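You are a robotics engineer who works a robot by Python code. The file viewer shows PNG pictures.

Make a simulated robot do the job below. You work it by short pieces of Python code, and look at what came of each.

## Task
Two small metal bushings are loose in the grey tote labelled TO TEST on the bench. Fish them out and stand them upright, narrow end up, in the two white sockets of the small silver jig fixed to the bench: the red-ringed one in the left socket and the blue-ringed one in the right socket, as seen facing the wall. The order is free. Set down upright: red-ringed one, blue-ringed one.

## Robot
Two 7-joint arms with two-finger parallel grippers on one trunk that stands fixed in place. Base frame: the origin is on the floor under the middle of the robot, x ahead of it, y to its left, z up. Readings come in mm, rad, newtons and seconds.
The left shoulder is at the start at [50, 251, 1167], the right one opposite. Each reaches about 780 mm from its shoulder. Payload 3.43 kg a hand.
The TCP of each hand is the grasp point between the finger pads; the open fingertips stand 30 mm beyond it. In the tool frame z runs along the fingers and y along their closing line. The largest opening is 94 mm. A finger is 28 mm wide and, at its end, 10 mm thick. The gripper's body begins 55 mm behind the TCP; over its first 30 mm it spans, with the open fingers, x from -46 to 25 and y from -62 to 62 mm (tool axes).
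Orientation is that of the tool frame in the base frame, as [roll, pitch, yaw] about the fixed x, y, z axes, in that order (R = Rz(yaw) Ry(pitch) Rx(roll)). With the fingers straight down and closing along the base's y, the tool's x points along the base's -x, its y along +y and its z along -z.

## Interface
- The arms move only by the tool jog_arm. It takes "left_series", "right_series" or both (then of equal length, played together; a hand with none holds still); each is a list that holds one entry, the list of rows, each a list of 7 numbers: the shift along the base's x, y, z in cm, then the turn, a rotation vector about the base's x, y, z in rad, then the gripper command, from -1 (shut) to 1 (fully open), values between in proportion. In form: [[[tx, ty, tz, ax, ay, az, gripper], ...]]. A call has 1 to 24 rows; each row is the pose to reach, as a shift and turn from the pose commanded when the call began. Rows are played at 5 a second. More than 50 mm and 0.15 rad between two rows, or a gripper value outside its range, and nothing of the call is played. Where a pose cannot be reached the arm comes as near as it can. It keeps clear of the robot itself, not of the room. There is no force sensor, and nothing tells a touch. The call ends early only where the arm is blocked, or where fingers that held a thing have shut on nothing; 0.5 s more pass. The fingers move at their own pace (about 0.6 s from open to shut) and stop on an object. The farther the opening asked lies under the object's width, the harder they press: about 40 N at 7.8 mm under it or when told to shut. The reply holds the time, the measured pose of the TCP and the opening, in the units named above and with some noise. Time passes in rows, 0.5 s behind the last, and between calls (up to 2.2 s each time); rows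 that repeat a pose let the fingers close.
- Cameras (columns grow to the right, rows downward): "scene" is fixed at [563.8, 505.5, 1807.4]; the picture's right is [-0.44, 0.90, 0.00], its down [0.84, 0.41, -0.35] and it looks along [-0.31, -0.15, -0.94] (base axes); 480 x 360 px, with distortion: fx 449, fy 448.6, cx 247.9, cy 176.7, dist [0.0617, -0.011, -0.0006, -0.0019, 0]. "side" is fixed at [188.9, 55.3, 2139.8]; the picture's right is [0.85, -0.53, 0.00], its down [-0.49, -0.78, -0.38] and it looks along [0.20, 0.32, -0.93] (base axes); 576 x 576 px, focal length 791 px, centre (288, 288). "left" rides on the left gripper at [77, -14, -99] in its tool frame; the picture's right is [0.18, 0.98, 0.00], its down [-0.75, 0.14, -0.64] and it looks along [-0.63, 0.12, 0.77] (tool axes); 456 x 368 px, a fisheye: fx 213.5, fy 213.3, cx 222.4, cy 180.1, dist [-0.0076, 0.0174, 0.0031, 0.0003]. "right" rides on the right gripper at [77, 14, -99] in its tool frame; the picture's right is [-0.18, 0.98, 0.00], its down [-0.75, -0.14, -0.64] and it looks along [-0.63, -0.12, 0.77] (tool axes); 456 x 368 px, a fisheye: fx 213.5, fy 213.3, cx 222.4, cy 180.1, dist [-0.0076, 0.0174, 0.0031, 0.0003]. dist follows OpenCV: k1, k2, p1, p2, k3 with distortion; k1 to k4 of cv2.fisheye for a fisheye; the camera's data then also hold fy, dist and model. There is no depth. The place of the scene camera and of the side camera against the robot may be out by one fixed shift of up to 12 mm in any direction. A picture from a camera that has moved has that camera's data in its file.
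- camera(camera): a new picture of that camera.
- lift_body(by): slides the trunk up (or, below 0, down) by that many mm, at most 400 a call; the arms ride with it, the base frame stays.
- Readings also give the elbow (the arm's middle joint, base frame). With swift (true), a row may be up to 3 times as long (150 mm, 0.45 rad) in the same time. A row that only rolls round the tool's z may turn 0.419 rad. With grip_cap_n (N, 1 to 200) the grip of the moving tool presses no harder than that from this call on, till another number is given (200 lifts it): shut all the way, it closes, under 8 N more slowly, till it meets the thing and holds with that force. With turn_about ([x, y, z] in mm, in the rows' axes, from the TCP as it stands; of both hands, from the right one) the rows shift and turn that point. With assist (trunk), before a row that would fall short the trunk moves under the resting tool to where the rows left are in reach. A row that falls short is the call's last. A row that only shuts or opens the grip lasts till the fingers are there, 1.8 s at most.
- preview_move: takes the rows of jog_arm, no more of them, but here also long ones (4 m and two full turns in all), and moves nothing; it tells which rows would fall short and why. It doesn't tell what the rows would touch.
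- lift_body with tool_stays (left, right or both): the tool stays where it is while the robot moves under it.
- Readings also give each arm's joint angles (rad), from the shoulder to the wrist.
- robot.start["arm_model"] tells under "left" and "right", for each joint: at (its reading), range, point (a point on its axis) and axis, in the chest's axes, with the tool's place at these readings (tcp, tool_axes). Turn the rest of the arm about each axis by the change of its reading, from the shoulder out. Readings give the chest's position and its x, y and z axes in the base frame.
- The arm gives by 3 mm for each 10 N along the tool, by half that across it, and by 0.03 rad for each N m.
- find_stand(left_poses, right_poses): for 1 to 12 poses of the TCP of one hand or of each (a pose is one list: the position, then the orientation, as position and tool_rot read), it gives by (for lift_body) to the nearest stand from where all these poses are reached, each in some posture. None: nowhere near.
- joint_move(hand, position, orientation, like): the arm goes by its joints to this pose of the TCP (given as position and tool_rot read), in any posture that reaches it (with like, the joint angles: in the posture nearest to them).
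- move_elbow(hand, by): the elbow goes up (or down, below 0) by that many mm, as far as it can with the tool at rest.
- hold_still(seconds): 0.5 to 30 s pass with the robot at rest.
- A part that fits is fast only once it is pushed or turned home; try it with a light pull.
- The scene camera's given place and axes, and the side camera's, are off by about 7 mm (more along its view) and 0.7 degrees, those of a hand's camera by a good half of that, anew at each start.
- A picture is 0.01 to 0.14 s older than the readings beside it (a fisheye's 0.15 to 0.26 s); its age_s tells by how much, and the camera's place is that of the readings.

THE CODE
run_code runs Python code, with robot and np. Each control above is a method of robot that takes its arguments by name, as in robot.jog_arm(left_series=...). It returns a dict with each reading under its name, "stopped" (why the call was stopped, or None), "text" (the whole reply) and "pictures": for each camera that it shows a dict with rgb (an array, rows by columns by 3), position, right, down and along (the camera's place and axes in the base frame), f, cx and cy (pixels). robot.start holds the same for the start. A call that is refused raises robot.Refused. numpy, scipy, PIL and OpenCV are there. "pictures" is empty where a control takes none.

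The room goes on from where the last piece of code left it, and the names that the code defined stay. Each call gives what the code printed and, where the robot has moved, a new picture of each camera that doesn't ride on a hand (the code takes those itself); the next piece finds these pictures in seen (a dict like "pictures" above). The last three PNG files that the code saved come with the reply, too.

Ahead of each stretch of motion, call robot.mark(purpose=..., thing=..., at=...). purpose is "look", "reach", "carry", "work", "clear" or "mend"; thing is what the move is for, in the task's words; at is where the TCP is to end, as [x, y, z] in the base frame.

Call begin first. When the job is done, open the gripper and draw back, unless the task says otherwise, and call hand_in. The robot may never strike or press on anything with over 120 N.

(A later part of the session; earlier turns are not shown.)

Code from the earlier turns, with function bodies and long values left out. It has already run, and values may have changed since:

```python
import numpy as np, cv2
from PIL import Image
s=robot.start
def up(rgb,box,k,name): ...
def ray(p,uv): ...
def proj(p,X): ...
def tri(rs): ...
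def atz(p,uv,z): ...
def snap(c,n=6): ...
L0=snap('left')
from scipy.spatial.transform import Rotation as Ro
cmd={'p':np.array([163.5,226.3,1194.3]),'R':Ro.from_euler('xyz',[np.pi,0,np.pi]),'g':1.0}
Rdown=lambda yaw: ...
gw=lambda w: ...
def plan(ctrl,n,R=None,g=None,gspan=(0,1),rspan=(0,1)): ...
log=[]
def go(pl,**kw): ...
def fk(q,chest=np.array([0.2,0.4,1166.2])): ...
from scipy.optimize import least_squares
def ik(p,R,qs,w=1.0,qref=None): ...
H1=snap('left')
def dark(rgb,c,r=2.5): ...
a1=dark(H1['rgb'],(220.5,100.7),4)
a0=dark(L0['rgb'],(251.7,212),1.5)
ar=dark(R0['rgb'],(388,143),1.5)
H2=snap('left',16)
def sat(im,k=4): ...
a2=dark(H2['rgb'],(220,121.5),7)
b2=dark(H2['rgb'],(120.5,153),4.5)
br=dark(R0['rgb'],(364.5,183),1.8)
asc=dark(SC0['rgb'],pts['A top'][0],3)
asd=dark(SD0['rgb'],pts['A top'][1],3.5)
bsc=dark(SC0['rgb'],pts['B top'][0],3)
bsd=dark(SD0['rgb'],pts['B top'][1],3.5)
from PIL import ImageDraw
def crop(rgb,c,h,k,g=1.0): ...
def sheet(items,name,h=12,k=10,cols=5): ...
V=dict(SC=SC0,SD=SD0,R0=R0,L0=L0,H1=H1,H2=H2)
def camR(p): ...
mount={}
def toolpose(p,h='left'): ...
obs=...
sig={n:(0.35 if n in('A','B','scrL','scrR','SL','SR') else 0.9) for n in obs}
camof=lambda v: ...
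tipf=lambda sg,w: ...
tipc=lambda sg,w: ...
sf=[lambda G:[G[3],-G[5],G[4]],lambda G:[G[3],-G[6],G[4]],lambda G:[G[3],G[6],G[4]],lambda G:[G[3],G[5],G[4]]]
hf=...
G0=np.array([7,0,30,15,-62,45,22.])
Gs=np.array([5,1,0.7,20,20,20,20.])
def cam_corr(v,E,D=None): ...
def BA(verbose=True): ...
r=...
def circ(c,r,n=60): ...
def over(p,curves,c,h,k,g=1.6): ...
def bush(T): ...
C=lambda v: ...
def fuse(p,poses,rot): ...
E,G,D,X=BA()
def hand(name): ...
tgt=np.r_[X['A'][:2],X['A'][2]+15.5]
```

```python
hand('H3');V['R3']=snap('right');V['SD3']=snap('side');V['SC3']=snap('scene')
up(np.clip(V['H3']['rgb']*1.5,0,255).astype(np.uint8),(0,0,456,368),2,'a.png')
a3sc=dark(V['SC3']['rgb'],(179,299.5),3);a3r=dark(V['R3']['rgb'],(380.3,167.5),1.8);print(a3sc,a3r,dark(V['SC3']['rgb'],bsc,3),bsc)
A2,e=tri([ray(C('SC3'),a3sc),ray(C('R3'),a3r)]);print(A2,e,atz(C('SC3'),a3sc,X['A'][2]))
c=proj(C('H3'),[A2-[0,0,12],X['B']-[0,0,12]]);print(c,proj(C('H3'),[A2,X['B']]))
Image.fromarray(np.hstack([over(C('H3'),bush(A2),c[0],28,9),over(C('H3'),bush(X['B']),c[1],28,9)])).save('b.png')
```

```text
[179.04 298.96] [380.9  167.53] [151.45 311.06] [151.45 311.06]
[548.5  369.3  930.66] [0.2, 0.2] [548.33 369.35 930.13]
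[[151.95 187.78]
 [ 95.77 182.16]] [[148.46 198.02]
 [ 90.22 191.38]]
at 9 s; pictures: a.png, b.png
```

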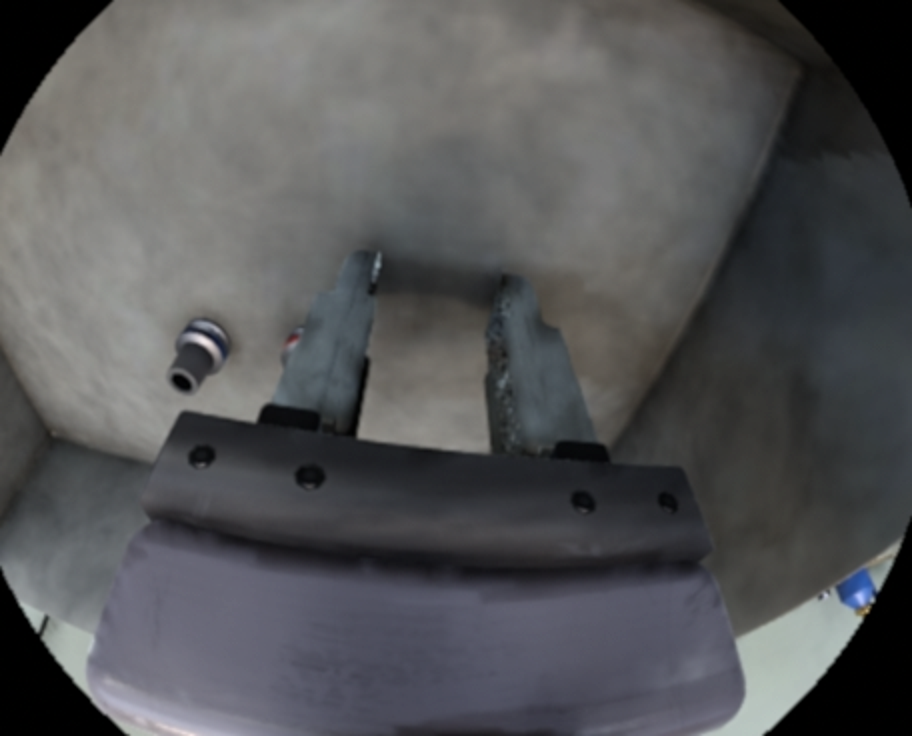

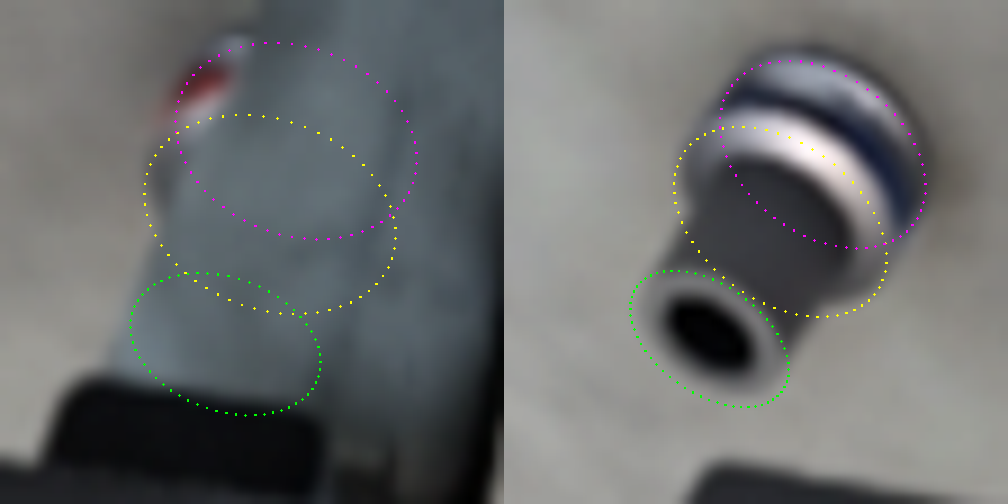

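```python
obs['B']['H3']=dark(V['H3']['rgb'],(90.3,190.8),6.5);obs['A2']=dict(SC3=a3sc,R3=a3r);sig['A2']=.35
tgt=np.r_[A2[:2],946.0]
robot.mark(purpose="mend",thing="red-ringed bushing",at=[float(x) for x in tgt])
p0=cmd['p'];pl=plan([[p0[0]+3,p0[1],990],[tgt[0],tgt[1],995],[tgt[0],tgt[1],972],tgt],9)
print(pl['pts'],robot.preview_move(left_series=[pl['rows']])['text'])
go(pl)
hand('H4');V['R4']=snap('right');V['SD4']=snap('side')
Image.fromarray(over(C('H4'),bush(A2),(222,150),60,8)).save('a.png')
Image.fromarray(np.hstack([crop(V['R4']['rgb'],(380,168),35,7,2),crop(V['SD4']['rgb'],(378,312),35,7,1.3)])).save('b.png')
```

```text
[[482.96 369.92 949.77]
 [484.91 369.9  961.56]
 [491.9  369.85 978.38]
 [509.72 369.68 991.25]
 [533.5  369.45 992.71]
 [548.5  369.3  980.43]
 [548.5  369.3  962.11]
 [548.5  369.3  950.15]
 [548.5  369.3  946.  ]] every row is in reach
stopped None | cmd [548.5 369.3 946. ]
time_s: 10.7
left_position: [548.9, 370.8, 945.0]
left_tool_rot: [-3.14, -0.002, -2.358]
left_grip_width: 40.8
left_joint angles: [1.627, 0.785, -1.794, 1.141, -1.456, 1.421, -2.016]
left_elbow: [272.4, 449.1, 1174.7]
right_position: [339.1, 37.2, 1148.3]
right_tool_rot: [3.14, 0.0, -3.141]
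right_grip_width: 94.0
right_joint angles: [2.044, 0.056, -1.504, 1.569, -1.098, 1.655, -1.593]
right_elbow: [317.6, -248.9, 1303.2]
left joints allow a turn about the tool's z of: [0.873, -5.061]
trunk travel left (down, up): [-382.0, 49.0]
chest position: [1.3, -0.6, 1166.6]
chest axes: [[1.0, 0.0, 0.0], [0.0, 1.0, 0.0], [0.0, 0.0, 1.0]]
at 11 s; pictures: scene, side, a.png, b.png
```

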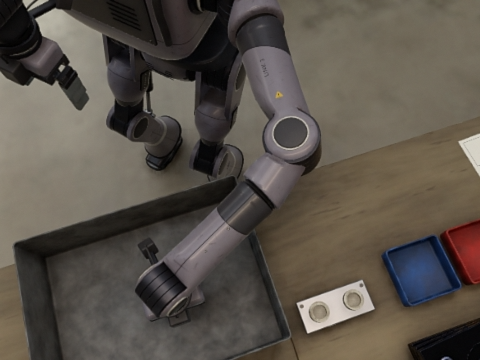

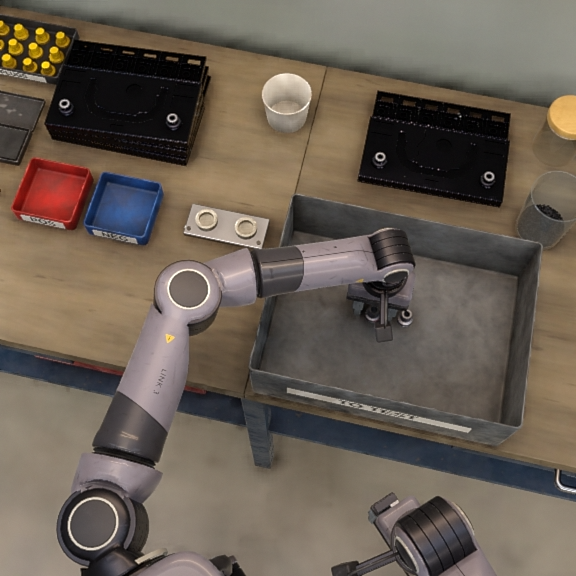

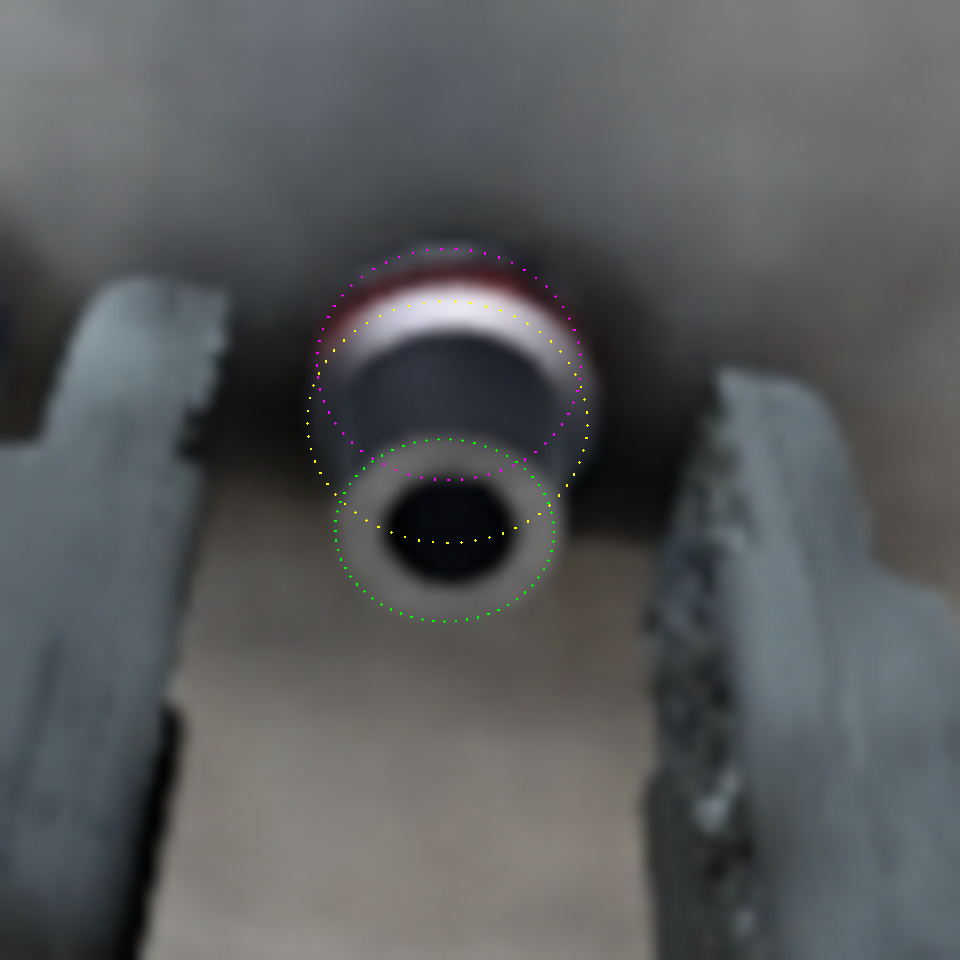

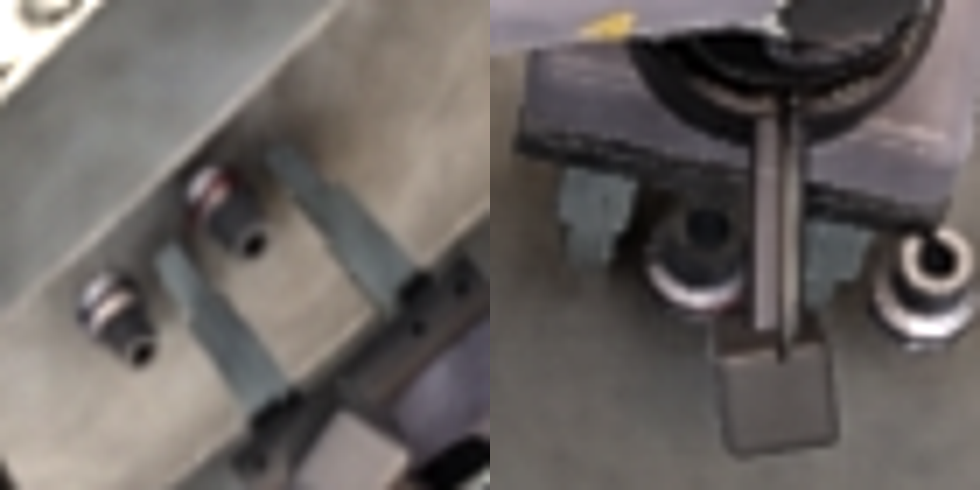

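```python
obs['A2']['H4']=dark(V['H4']['rgb'],(217.7,155.8),10);print(obs['A2']['H4'])
robot.mark(purpose="reach",thing="red-ringed bushing",at=[float(x) for x in cmd['p']])
go(plan([cmd['p']],1,g=-1),grip_cap_n=35)
hand('H5');V['R5']=snap('right');V['SD5']=snap('side')
Image.fromarray(over(C('H5'),bush(A2),(222,150),60,8)).save('a.png')
h5=dark(V['H5']['rgb'],(217.7,155.8),10);print(h5)
pl=plan([[548,370,1010],[510,410,1110],[420,570,1120],[398.5,664.5,1080],[398.5,664.5,1010]],20)
print(pl['pts'],robot.preview_move(left_series=[pl['rows']])['text'])
```

```text
[217.72 155.85]
stopped None | cmd [548.5 369.3 946. ]
time_s: 12.2
left_position: [548.4, 371.1, 945.4]
left_tool_rot: [-3.14, -0.002, -2.358]
left_grip_width: 17.6
left_joint angles: [1.628, 0.787, -1.792, 1.143, -1.456, 1.422, -2.016]
left_elbow: [272.4, 449.1, 1174.7]
right_position: [339.1, 37.2, 1148.3]
right_tool_rot: [3.142, 0.0, -3.141]
right_grip_width: 94.0
right_joint angles: [2.044, 0.056, -1.504, 1.569, -1.098, 1.655, -1.593]
right_elbow: [317.6, -248.9, 1303.2]
left joints allow a turn about the tool's z of: [0.873, -5.061]
trunk travel left (down, up): [-382.0, 49.0]
chest position: [1.3, -0.6, 1166.6]
chest axes: [[1.0, 0.0, 0.0], [0.0, 1.0, 0.0], [0.0, 0.0, 1.0]]
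[218.41 156.14]
[[ 548.46  369.34  949.11]
 [ 548.22  369.62  958.37]
 [ 547.38  370.54  973.51]
 [ 545.27  372.81  994.02]
 [ 540.98  377.37 1019.01]
 [ 533.5   385.26 1047.15]
 [ 521.74  398.59 1075.78]
 [ 505.    422.67 1097.43]
 [ 485.87  453.76 1109.69]
 [ 466.29  487.72 1114.85]
 [ 447.44  522.49 1116.  ]
 [ 430.62  557.17 1114.26]
 [ 417.06  590.74 1108.64]
 [ 408.27  621.56 1098.02]
 [ 403.01  644.67 1079.71]
 [ 400.17  657.14 1057.46]
 [ 398.98  662.37 1037.45]
 [ 398.59  664.11 1022.37]
 [ 398.51  664.48 1013.11]
 [ 398.5   664.5  1010.  ]] every row is in reach
at 12 s; pictures: scene, side, a.png
```

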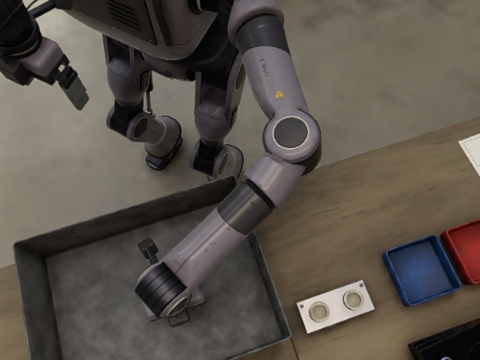

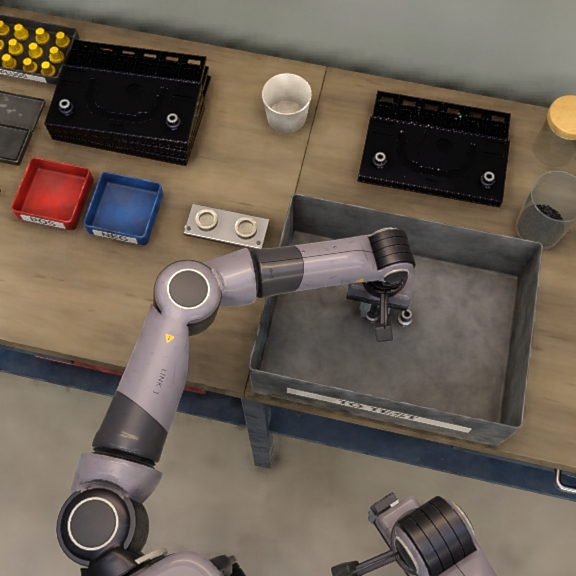

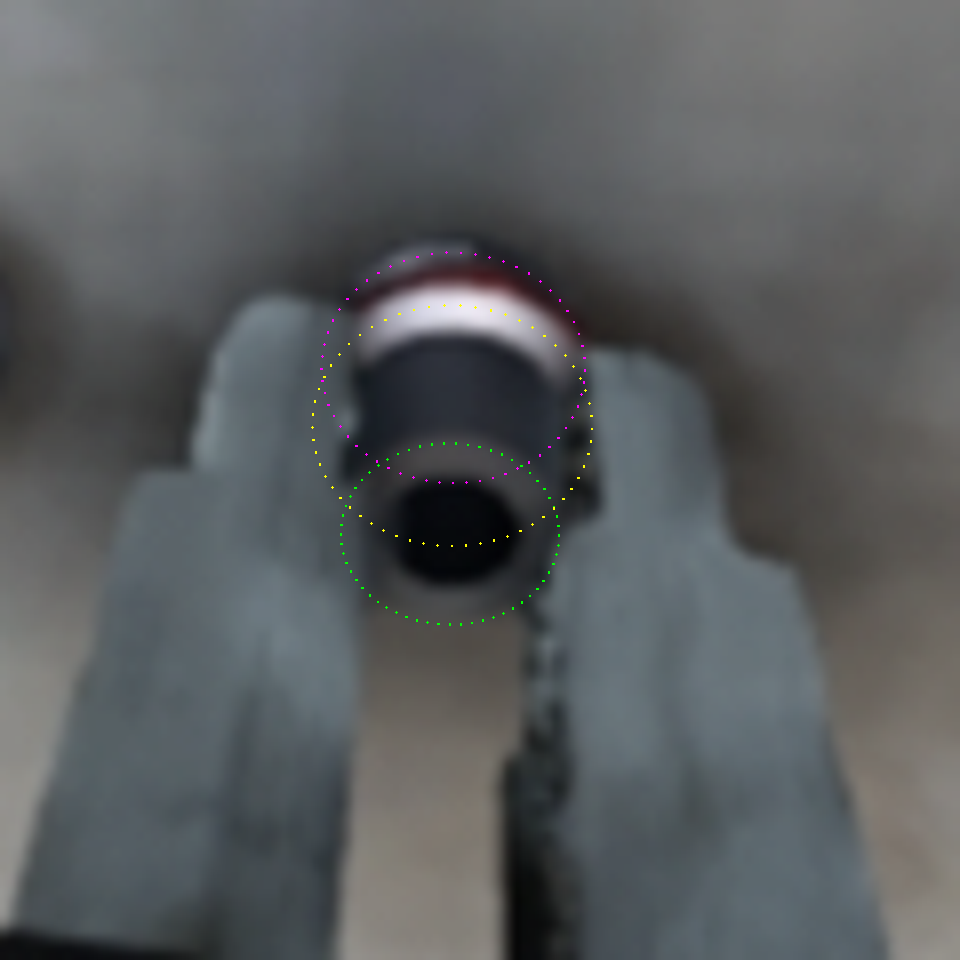

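```python
robot.mark(purpose="carry",thing="red-ringed bushing",at=[398.5,664.5,958])
go(plan([[548,370,1010],[510,410,1110],[420,570,1120],[398.5,664.5,1085],[398.5,664.5,1025]],19))
hand('H6');V['SD6']=snap('side');V['SC6']=snap('scene')
up(V['H6']['rgb'],(0,0,456,368),2,'a.png')
def sock(S,ri=13.3,ro=19.3,d=9): return [(circ(S,ri),(0,255,0)),(circ(S,ro),(0,255,255)),(circ(S-[0,0,d],ri),(255,0,255))]
Image.fromarray(over(C('H6'),sock(X['SL'])+sock(X['SR']),(195,120),70,8,1.1)).save('b.png')
print(dark(V['H6']['rgb'],h5,10))
```

```text
stopped None | cmd [ 398.5  664.5 1025. ]
time_s: 16.3
left_position: [400.4, 665.3, 1026.5]
left_tool_rot: [-3.14, -0.002, -2.358]
left_grip_width: 17.6
left_joint angles: [1.866, 1.307, -1.808, 0.908, -1.539, 1.656, -2.766]
left_elbow: [144.8, 532.6, 1190.1]
right_position: [339.2, 37.2, 1148.3]
right_tool_rot: [3.142, 0.0, -3.141]
right_grip_width: 94.0
right_joint angles: [2.042, 0.056, -1.504, 1.569, -1.098, 1.655, -1.592]
right_elbow: [317.6, -248.9, 1303.2]
left joints allow a turn about the tool's z of: [0.175, -5.76]
trunk travel left (down, up): [-382.0, 49.0]
chest position: [1.4, -0.5, 1167.0]
chest axes: [[1.0, 0.0, -0.0001], [0.0, 1.0, -0.0001], [0.0001, 0.0001, 1.0]]
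[218.02 156.44]
at 16 s; pictures: scene, side, a.png, b.png
```

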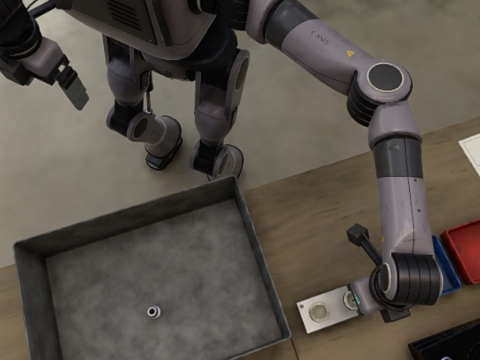

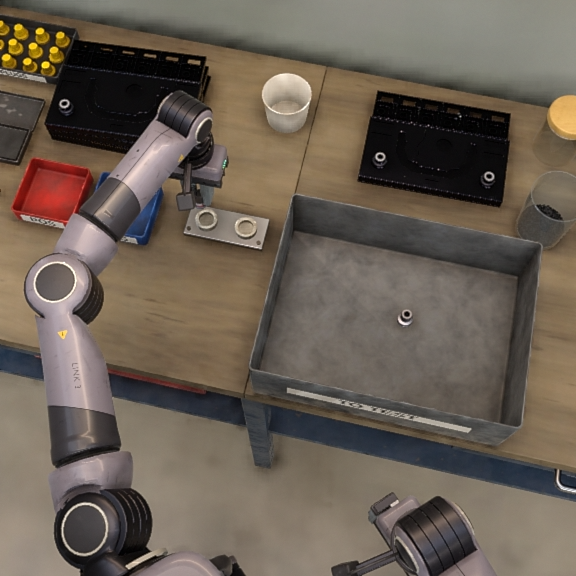

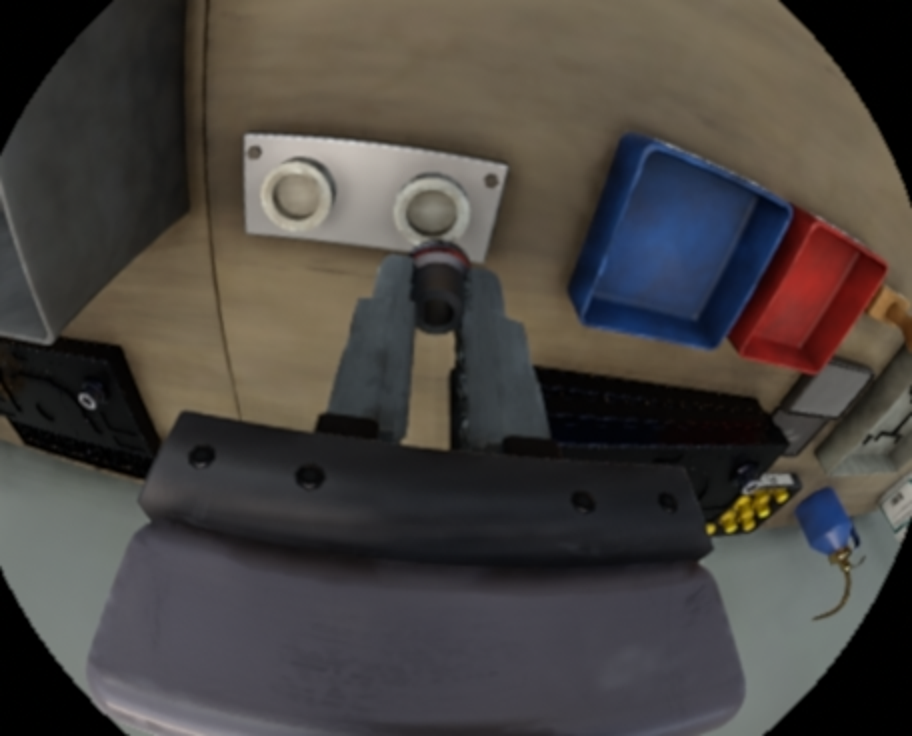

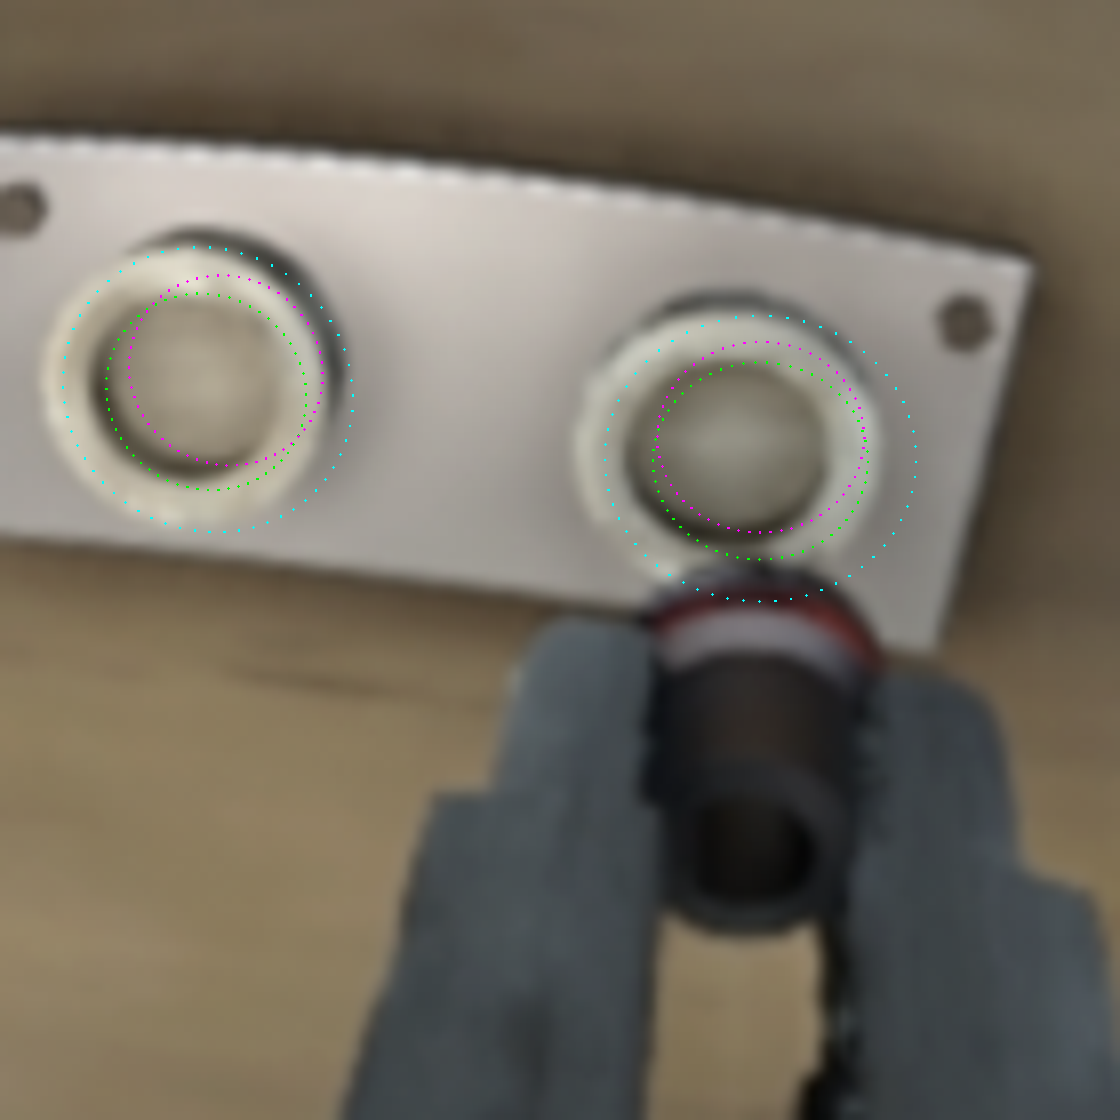

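```python
from scipy.ndimage import map_coordinates
RAW={}
def hand(name):
    RAW[name]=snap('left',10);V[name]=fuse(RAW[name],[log[-1]['left_position']],log[-1]['left_tool_rot']);print(name,'cam-derived',toolpose(RAW[name])[0],'fused',toolpose(V[name])[0]);return V[name]
def unfuse(name,c):
    t=toolpose(V[name])[0];V[name]['position']=V[name]['position']+((3*t-np.array(c))/2-t);print(name,toolpose(V[name])[0])
unfuse('H2',[481.67,363.46,1012]);unfuse('H3',[482.61,369.92,945.63]);unfuse('H4',[548.5,369.3,946]);unfuse('H5',[548.5,369.3,946]);unfuse('H6',[398.5,664.5,1025])
V['H6a']=V['H6'];hand('H6');print(dark(V['H6a']['rgb'],(245,90),5),dark(V['H6']['rgb'],(245,90),5));del V['H6a']
def ringfit(p,S,r0,sign,w=2.5,keep=None):
    g=p['rgb'].astype(float).mean(2);S=np.array(S,float)
    for it in range(4):
        Pp=[]
        for a in np.linspace(0,2*np.pi,72,endpoint=False):
            if keep is not None and not keep(a): continue
            rr=np.arange(r0-w,r0+w,.1);Q=S+np.outer(rr,[np.cos(a),np.sin(a),0]);u=proj(p,Q)
            d=sign*np.gradient(map_coordinates(g,[u[:,1],u[:,0]],order=3));i=d.argmax()
            if 0<i<len(rr)-1 and d[i]>.5:Pp.append(Q[i,:2])
        Pp=np.array(Pp);r=least_squares(lambda x:np.linalg.norm(Pp-x[:2],axis=1)-x[2],[*S[:2],r0],loss='cauchy',f_scale=.3)
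        S[:2]=r.x[:2];r0=r.x[2]
    return S,round(r0,2),round(float(np.median(np.abs(r.fun))),2),len(Pp)
p=C('H6')
for n,c in(('SL',(215.5,105.5)),('SR',(147.8,97.7))):
    S=atz(p,c,X[n][2]);a=ringfit(p,S,13,1);print(n,a,ringfit(p,S,19,-1));obs[n]['H6']=proj(p,a[0])[0]
    for v in('SC','SD'): print(v,ringfit(C(v),X[n],13,1,3),atz(C(v),obs[n][v],X[n][2]))
obs['scrL']['H6']=dark(p['rgb'],(245,90),5);obs['scrR']['H6']=dark(p['rgb'],(126.8,75.8),4.5);print(obs['scrL']['H6'],obs['scrR']['H6'])
obs['rimFL']['H6']=(24.5,170.5)
hf+=[('R4','H4',tipc(1,40.8),(345+272/7-.5,133+150/7-.5),1),('R4','H4',tipc(-1,40.8),(345+163/7-.5,133+250/7-.5),1)]
E,G,D,X=BA()
print({k:np.r_[v[:3],np.degrees(v[3:])] for k,v in D.items()})
```

```text
H2 [ 481.19  364.2  1012.23]
H3 [482.61 369.45 946.16]
H4 [549.54 371.17 945.14]
H5 [549.67 370.27 945.33]
H6 [ 401.05  665.37 1026.65]
H6 cam-derived [ 401.7   665.45 1026.8 ] fused [ 401.05  665.37 1026.65]
[245.13  90.02] [245.14  90.03]
SL (array([402.29, 661.75, 922.86]), np.float64(12.76), 0.1, 72) (array([402.43, 661.86, 922.86]), np.float64(18.89), 0.11, 69)
SC (array([399.  , 664.49, 922.86]), np.float64(13.54), 0.22, 72) [399.12 664.61 922.86]
SD (array([398.86, 663.61, 922.86]), np.float64(13.62), 0.37, 72) [398.84 664.38 922.86]
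SR (array([451.62, 612.95, 922.84]), np.float64(12.84), 0.1, 72) (array([452.  , 612.92, 922.84]), np.float64(18.97), 0.17, 67)
SC (array([448.73, 615.33, 922.84]), np.float64(13.13), 0.19, 69) [448.8  615.22 922.84]
SD (array([448.29, 613.7 , 922.84]), np.float64(13.96), 0.3, 69) [448.68 614.51 922.84]
[245.14  90.03] [126.91  75.62]
cost 61.816736139025984 n 114
[[ 4.21  3.74  3.79 -0.01  0.43 -0.4 ]
 [-7.16  1.81  2.64  0.03  0.2   0.27]
 [ 3.56 -1.61 -8.74  0.14 -0.23 -0.05]
 [ 2.61 -0.15  0.46 -0.11  0.15  0.46]]
G [ 13.03   0.85  30.04  22.92 -64.2   39.52  21.65]
A [481.58 368.67 931.43] [0.93 0.99 1.44]
B [587.62 332.63 931.21] [1.11 1.04 1.39]
rimNL [ 313.32  364.63 1028.89] [1.05 1.13 1.61]
rimNR [ 591.39   85.25 1028.63] [1.69 1.56 2.07]
rimFL [ 520.86  572.64 1029.24] [1.39 1.23 1.55]
flFL [520.4  571.19 905.78] [1.56 2.23 2.36]
flFR [794.66 293.66 905.78] [2.68 1.62 2.45]
flNL [316.7  365.09 905.88] [1.59 1.24 2.54]
flNR [590.86  90.61 905.27] [1.83 2.21 2.66]
scrL [367.81 666.06 914.59] [0.89 1.07 1.57]
scrR [454.49 578.93 914.57] [0.96 1.07 1.57]
SL [400.55 661.03 924.6 ] [0.92 1.08 1.6 ]
SR [449.62 611.9  924.57] [0.97 1.06 1.59]
A2 [546.79 368.14 932.62] [0.99 1.09 1.54]
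[('A', 'H1', array([-0.5, -1.1])), ('rimNR', 'SC', array([-1.1,  0.2])), ('flNL', 'H1', array([ 0.5, -1. ])), ('SL', 'H1', array([-1.4, -0.1]))]
{'L0': array([ 0.11,  0.23, -0.05, -0.16,  0.07,  0.06]), 'H1': array([-0.17, -0.18,  0.05,  0.28, -0.15, -0.05]), 'H2': array([-0.06, -0.13,  0.09, -0.01,  0.02, -0.  ]), 'H3': array([-0.01,  0.14, -0.02, -0.02, -0.  , -0.01]), 'H4': array([-0.05, -0.05, -0.01,  0.01, -0.01, -0.  ]), 'H5': array([-0.,  0., -0., -0.,  0.,  0.]), 'H6': array([ 0.22,  0.01, -0.06,  0.  ,  0.03,  0.02])}
at 16 s; pictures: none, as the robot has not moved
```

```python
go(plan([[400.9,662.5,1000],[400.9,662.5,973.5]],6))
hand('H7');V['SD7']=snap('side');V['SC7']=snap('scene')
Image.fromarray(over(C('H7'),sock(X['SL'],12.8,18.9)+sock(X['SR'],12.8,18.9),(190,135),80,7,1.2)).save('a.png')
Image.fromarray(np.hstack([crop(V['SD7']['rgb'],(206,210),25,11,1.3),crop(V['SC7']['rgb'],(353,299),25,11,1.3)])).save('b.png')
Image.fromarray(crop(V['H7']['rgb'],(219,140),36,14,1.6)).save('c.png')
```

```text
stopped None | cmd [400.9 662.5 973.5]
time_s: 17.8
left_position: [402.3, 663.5, 972.9]
left_tool_rot: [-3.14, -0.002, -2.358]
left_grip_width: 17.6
left_joint angles: [1.728, 1.312, -1.822, 0.925, -1.478, 1.517, -2.752]
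left_elbow: [142.7, 532.9, 1176.7]
right_position: [339.3, 37.3, 1148.2]
right_tool_rot: [3.142, 0.0, -3.141]
right_grip_width: 94.0
right_joint angles: [2.042, 0.056, -1.504, 1.569, -1.1, 1.655, -1.592]
right_elbow: [317.6, -248.9, 1303.2]
left joints allow a turn about the tool's z of: [0.175, -5.76]
trunk travel left (down, up): [-382.0, 49.0]
chest position: [1.5, -0.5, 1167.0]
chest axes: [[1.0, 0.0, -0.0002], [0.0, 1.0, -0.0001], [0.0002, 0.0001, 1.0]]
H7 cam-derived [403.41 662.05 973.33] fused [402.85 662.77 973.12]
at 18 s; pictures: scene, side, a.png, b.png, c.png
```

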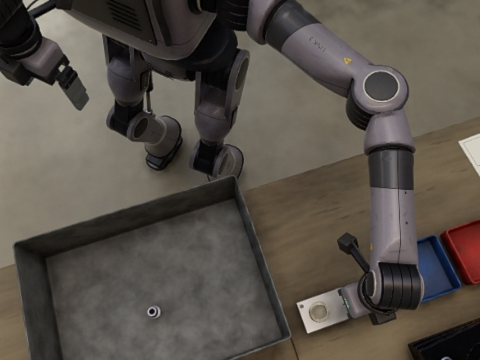

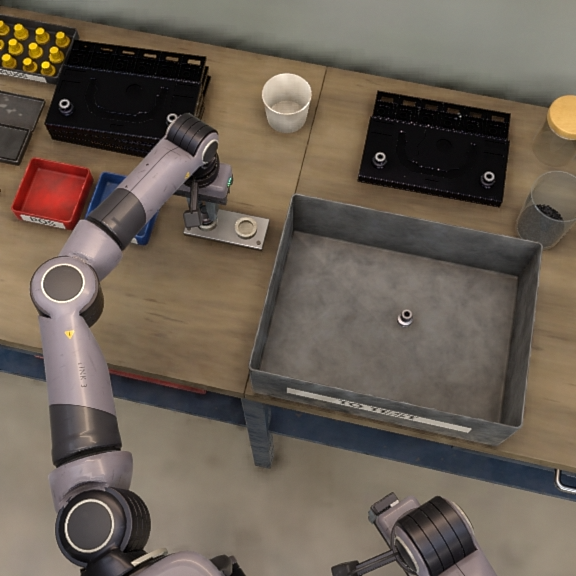

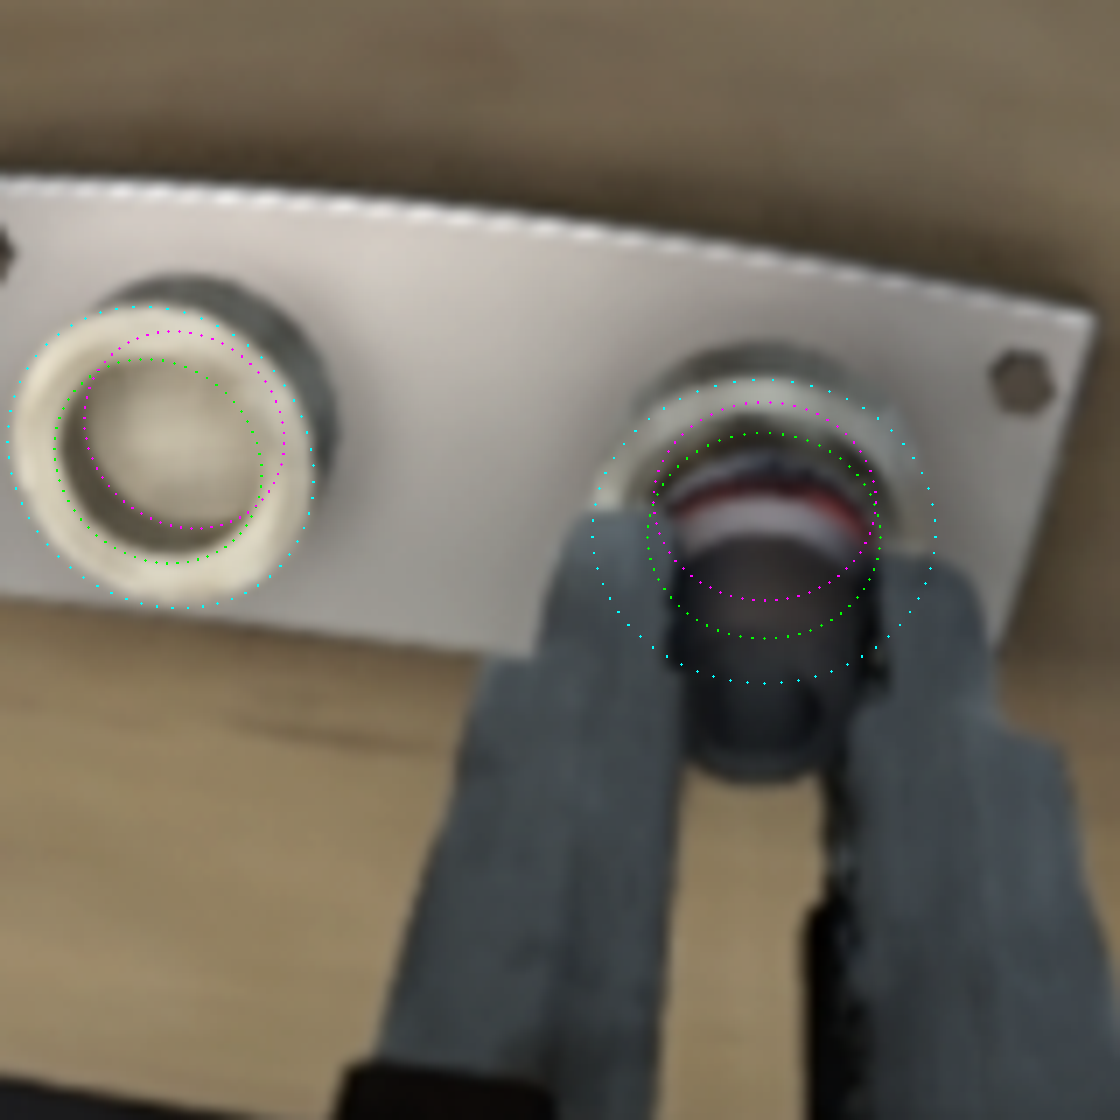

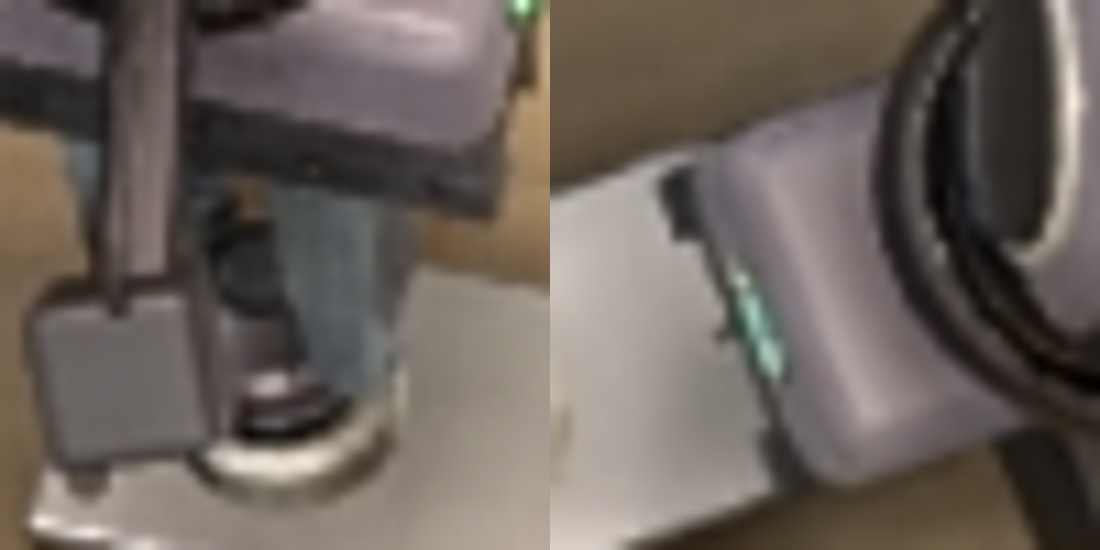

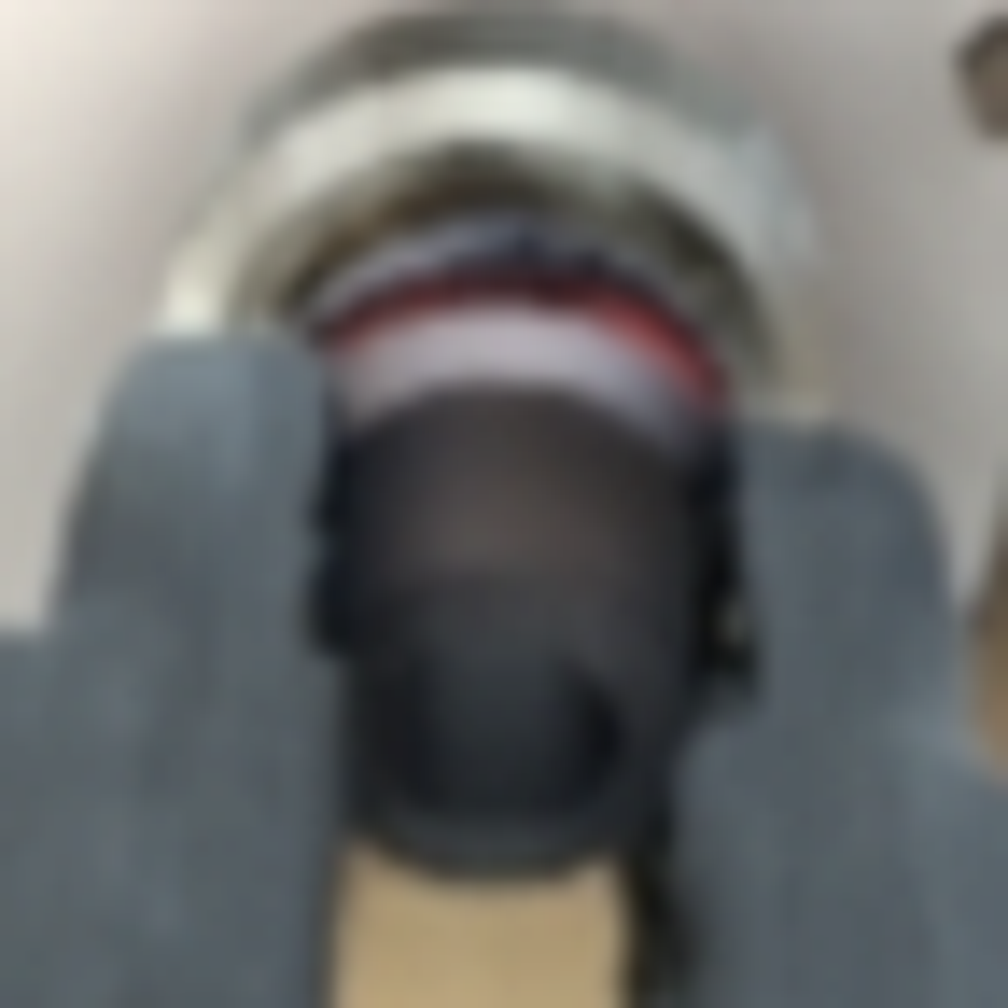

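```python
p=C('H7')
a=ringfit(p,X['SR'],18.9,-1);print('SR',a)
far=lambda a: np.cos(a-np.radians(225))>0.15
b=ringfit(p,X['SL'],18.9,-1,keep=far);print('SL',b,ringfit(p,X['SL'],15,1,keep=far))
obs['SR']['H7']=proj(p,a[0])[0]
for n in('SL','SR'): obs[n]['H6']=proj(C('H6'),ringfit(C('H6'),X[n],18.9,-1)[0])[0]
for n in('scrL','scrR'): obs[n]['H7']=dark(p['rgb'],proj(p,X[n])[0],6);print(obs[n]['H7'],proj(p,X[n]))
obs['SL'].pop('H1',None)
E,G,D,X=BA()
def inhand(v,Xw):
    c=C(v);return camR(c).T@(Xw-c['position'])
def world(v,xc):
    c=C(v);return c['position']+camR(c)@xc
xc=inhand('H4',X['A2']);T=world('H7',xc);T=atz(C('H7'),(218.1,156.2),T[2]);print('held top',T,'socket',X['SL'],'diff',X['SL']-T)
def bush(T,r=8.7): return [(circ(T,r),(0,255,0)),(circ(T-[0,0,20],12.3),(255,255,0)),(circ(T-[0,0,30],12.3),(255,0,255))]
Image.fromarray(np.hstack([over(C('H7'),sock(X['SR'],15,18.9)[:2]+[(circ(X['SR']-[0,0,9],13),(255,0,255)),(circ(X['SR']-[0,0,11],18.9),(255,255,0))],(134,119),28,9,1.1),over(C('H3'),bush(X['B'],7.9),(98,178),28,9)])).save('a.png')
```

```text
SR (array([448.91, 611.73, 924.57]), np.float64(18.52), 0.1, 69)
SL (array([400.71, 660.23, 924.6 ]), np.float64(18.55), 0.13, 28) (array([401.46, 661.1 , 924.6 ]), np.float64(15.72), 0.04, 29)
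[255.27 109.09] [[256.59 109.97]]
[107.53  90.83] [[106.1   91.66]]
cost 60.34367611194832 n 118
[[ 4.3   4.72  4.61 -0.01  0.45 -0.26]
 [-8.78  1.01  5.13 -0.    0.29  0.26]
 [ 3.58 -1.38 -8.59  0.14 -0.21 -0.07]
 [ 2.57  0.14  0.65 -0.09  0.13  0.43]]
G [ 12.72   0.86  30.04  22.59 -64.2   39.53  21.66]
A [481.89 368.86 931.25] [0.94 0.99 1.44]
B [587.87 332.79 931.23] [1.11 1.04 1.38]
rimNL [ 313.6   364.9  1028.73] [1.06 1.13 1.61]
rimNR [ 591.23   85.81 1028.6 ] [1.67 1.56 2.07]
rimFL [ 521.47  572.7  1028.89] [1.38 1.21 1.54]
flFL [520.44 570.79 906.15] [1.56 2.21 2.36]
flFR [794.49 293.84 906.14] [2.68 1.62 2.45]
flNL [317.13 365.21 906.12] [1.59 1.25 2.54]
flNR [590.82  91.17 905.74] [1.82 2.22 2.65]
scrL [368.5  666.36 912.64] [0.87 1.   1.5 ]
scrR [455.15 579.16 912.59] [0.98 1.02 1.49]
SL [401.59 661.67 922.31] [0.93 1.03 1.54]
SR [450.87 612.19 922.32] [0.99 1.   1.53]
A2 [547.09 368.34 932.59] [0.99 1.08 1.54]
[('A', 'H1', array([-0.6, -1.1])), ('rimNR', 'SC', array([-1.1,  0.3])), ('rimNR', 'SD', array([-1.,  0.])), ('scrL', 'H1', array([-0.7, -1.3]))]
held top [400.35 660.58 960.86] socket [401.59 661.67 922.31] diff [  1.25   1.09 -38.56]
at 18 s; pictures: a.png
```

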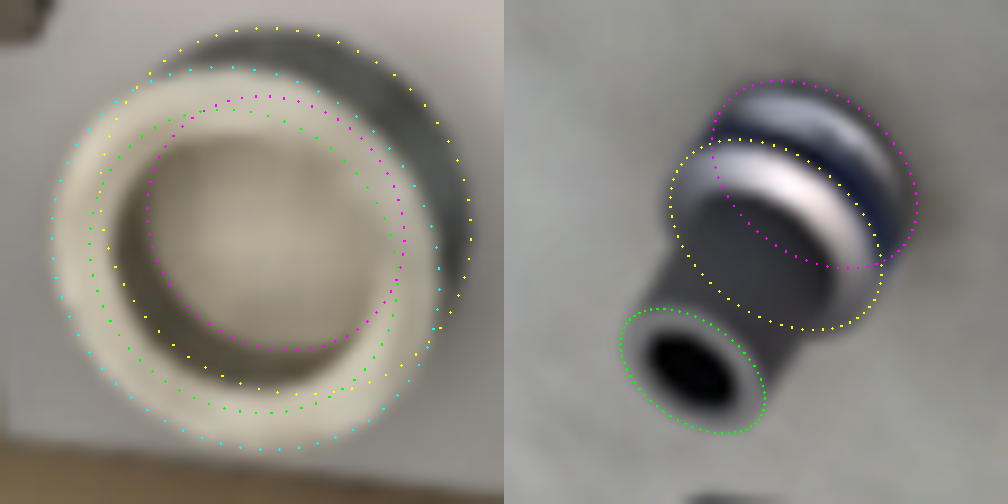

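```python
go(plan([[401.8,663.2,971],[401.8,663.2,966],[401.8,663.2,955.7]],6))
hand('H8');V['SD8']=snap('side')
def selfloc(v,ref='H7'):
    p=C(v);o=[(X[n],dark(p['rgb'],proj(p,X[n])[0],7)) for n in('scrL','scrR')]
    def f(d):
        q=dict(p);q['position']=p['position']+d;return np.concatenate([proj(q,x)[0]-c for x,c in o])
    r=least_squares(f,np.zeros(3));return toolpose(V[v])[0]+r.x,r.fun
print(selfloc('H7'),selfloc('H8'))
Image.fromarray(np.hstack([crop(V['H7']['rgb'],(219,145),36,8,1.6),crop(V['H8']['rgb'],(219,145),36,8,1.6)])).save('a.png')
Image.fromarray(np.hstack([crop(V['SD7']['rgb'],(206,210),25,11,1.3),crop(V['SD8']['rgb'],(206,210),25,11,1.3)])).save('b.png')
```

```text
stopped None | cmd [401.8 663.2 955.7]
time_s: 19.1
left_position: [402.6, 662.7, 964.9]
left_tool_rot: [-3.14, 0.005, -2.358]
left_grip_width: 17.6
left_joint angles: [1.696, 1.307, -1.822, 0.913, -1.464, 1.487, -2.761]
left_elbow: [146.7, 531.5, 1174.0]
right_position: [338.0, 36.8, 1148.0]
right_tool_rot: [3.137, 0.002, -3.14]
right_grip_width: 94.0
right_joint angles: [2.042, 0.056, -1.506, 1.571, -1.1, 1.653, -1.592]
right_elbow: [317.6, -248.9, 1303.2]
left joints allow a turn about the tool's z of: [0.175, -5.76]
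trunk travel left (down, up): [-382.0, 49.0]
chest position: [-1.7, -2.2, 1167.8]
chest axes: [[1.0, 0.0, 0.0015], [0.0, 1.0, 0.0018], [-0.0015, -0.0018, 1.0]]
H8 cam-derived [402.53 663.63 964.79] fused [402.56 663.17 964.84]
(array([403.12, 668.03, 959.77]), array([-0.17,  0.84,  0.03, -0.9 ])) (array([403.67, 664.19, 960.55]), array([-0.03,  0.13,  0.  , -0.14]))
at 19 s; pictures: scene, side, a.png, b.png
```

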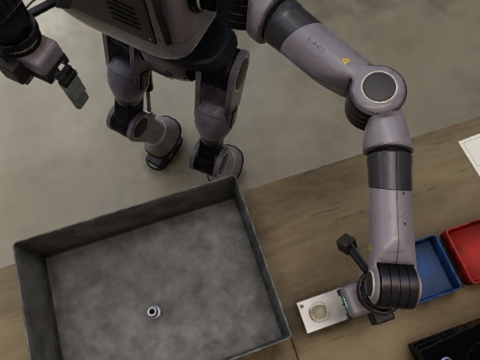

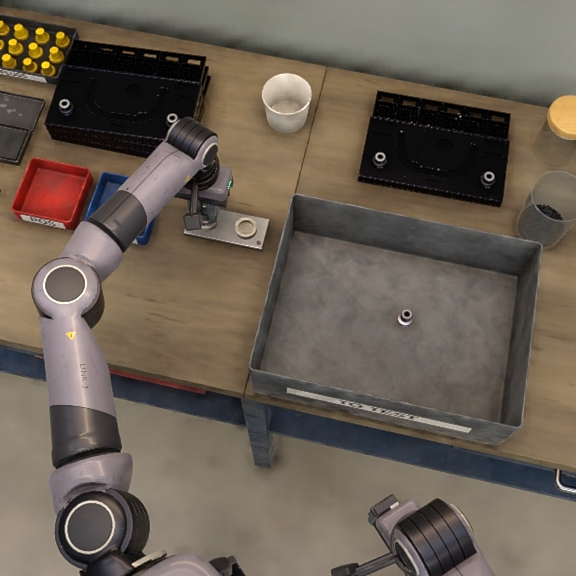

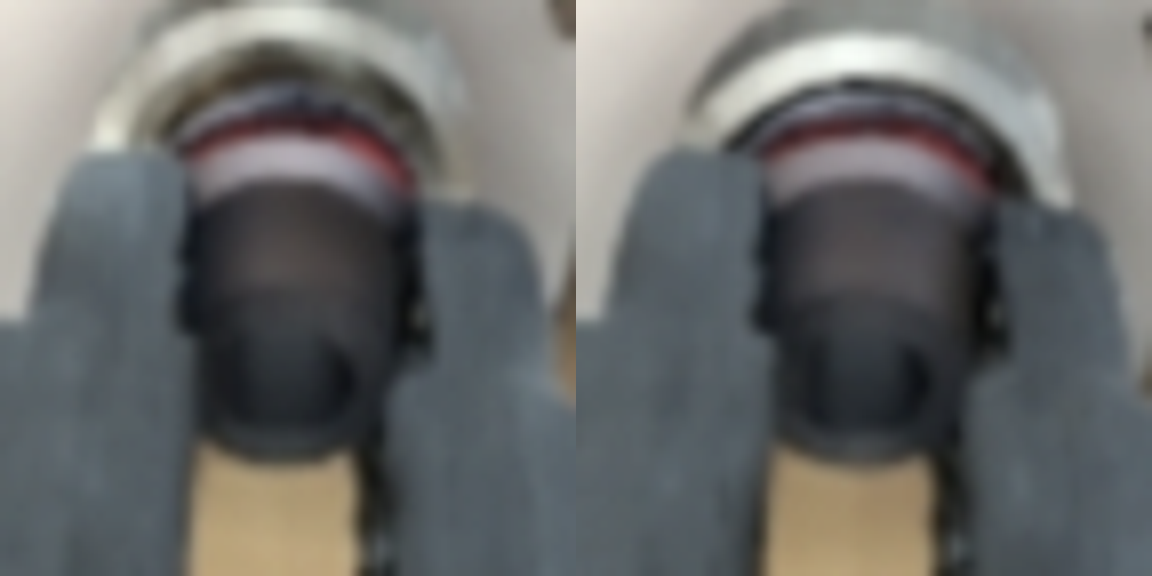

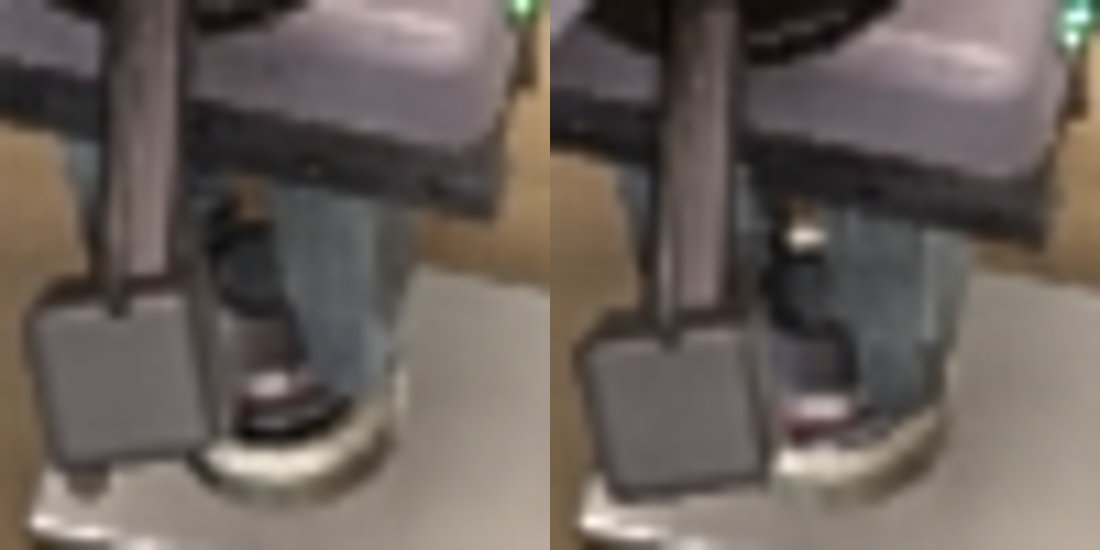

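```python
ef=np.array([.7071,.7071,0]);el=np.array([-.7071,.7071,0])
def rect(p,S,h=25,k=20,g=1.6,circles=()):
    u=(np.arange(2*h*k)+.5)/k-h;U,W=np.meshgrid(u,u);Q=S+U.reshape(-1,1)*el+W.reshape(-1,1)*ef
    uv=proj(p,Q).astype(np.float32).reshape(len(u),len(u),2)
    im=Image.fromarray(np.clip(cv2.remap(p['rgb'].astype(np.float32),uv[...,0],uv[...,1],cv2.INTER_CUBIC)*g,0,255).astype(np.uint8));d=ImageDraw.Draw(im)
    for r,col in circles:
        for a in np.linspace(0,2*np.pi,72):
            x,y=(h+r*np.cos(a))*k,(h+r*np.sin(a))*k;d.ellipse([x-1,y-1,x+1,y+1],fill=col)
    return np.array(im)
p=C('H8')
b=ringfit(p,X['SL'],18.9,-1,keep=far);print('SL outer',b);a=ringfit(p,X['SR'],18.9,-1);print('SR outer',a,'-> SL',a[0]+X['SL']-X['SR'],'inner',ringfit(p,X['SR'],13,1))
bi=ringfit(p,X['SL'],13.3,1,w=1.5,keep=lambda a:np.cos(a-np.radians(225))>.45);print('SL inner',bi)
print('base',ringfit(p,X['SL']+ef,12.2,-1,w=1.2,keep=lambda a:np.cos(a-np.radians(225))>.6))
Image.fromarray(rect(p,b[0],circles=[(18.9,(0,255,255)),(12.9,(0,255,0))])).save('a.png')
q=dict(p);q['rgb']=V['H6']['rgb'];q4=dict(p);q4['rgb']=V['H4']['rgb']
Image.fromarray(np.hstack([rect(q,b[0],h=18,k=16,circles=[(12.9,(0,255,0))]),rect(q4,b[0],h=18,k=16,g=2.2,circles=[(12.9,(0,255,0))])])).save('b.png')
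Image.fromarray(rect(p,a[0],g=1.1,circles=[(18.9,(0,255,255)),(12.9,(0,255,0))])).save('c.png')
T=atz(p,(218.1,156.3),X['SL'][2]+30);print(T,(T-b[0])@ef,(T-b[0])@el)
```

```text
SL outer (array([401.34, 662.95, 922.31]), np.float64(19.28), 0.1, 29)
SR outer (array([450.9 , 612.87, 922.32]), np.float64(19.16), 0.1, 67) -> SL [401.62 662.35 922.31] inner (array([450.61, 612.81, 922.32]), np.float64(13.02), 0.1, 72)
SL inner (array([401.66, 663.54, 922.31]), np.float64(15.89), 0.06, 25)
base (array([435.36, 680.55, 922.31]), np.float64(48.18), 0.17, 9)
[400.13 660.99 952.31] -2.2458760255905506 -0.5297766406713948
at 19 s; pictures: a.png, b.png, c.png
```

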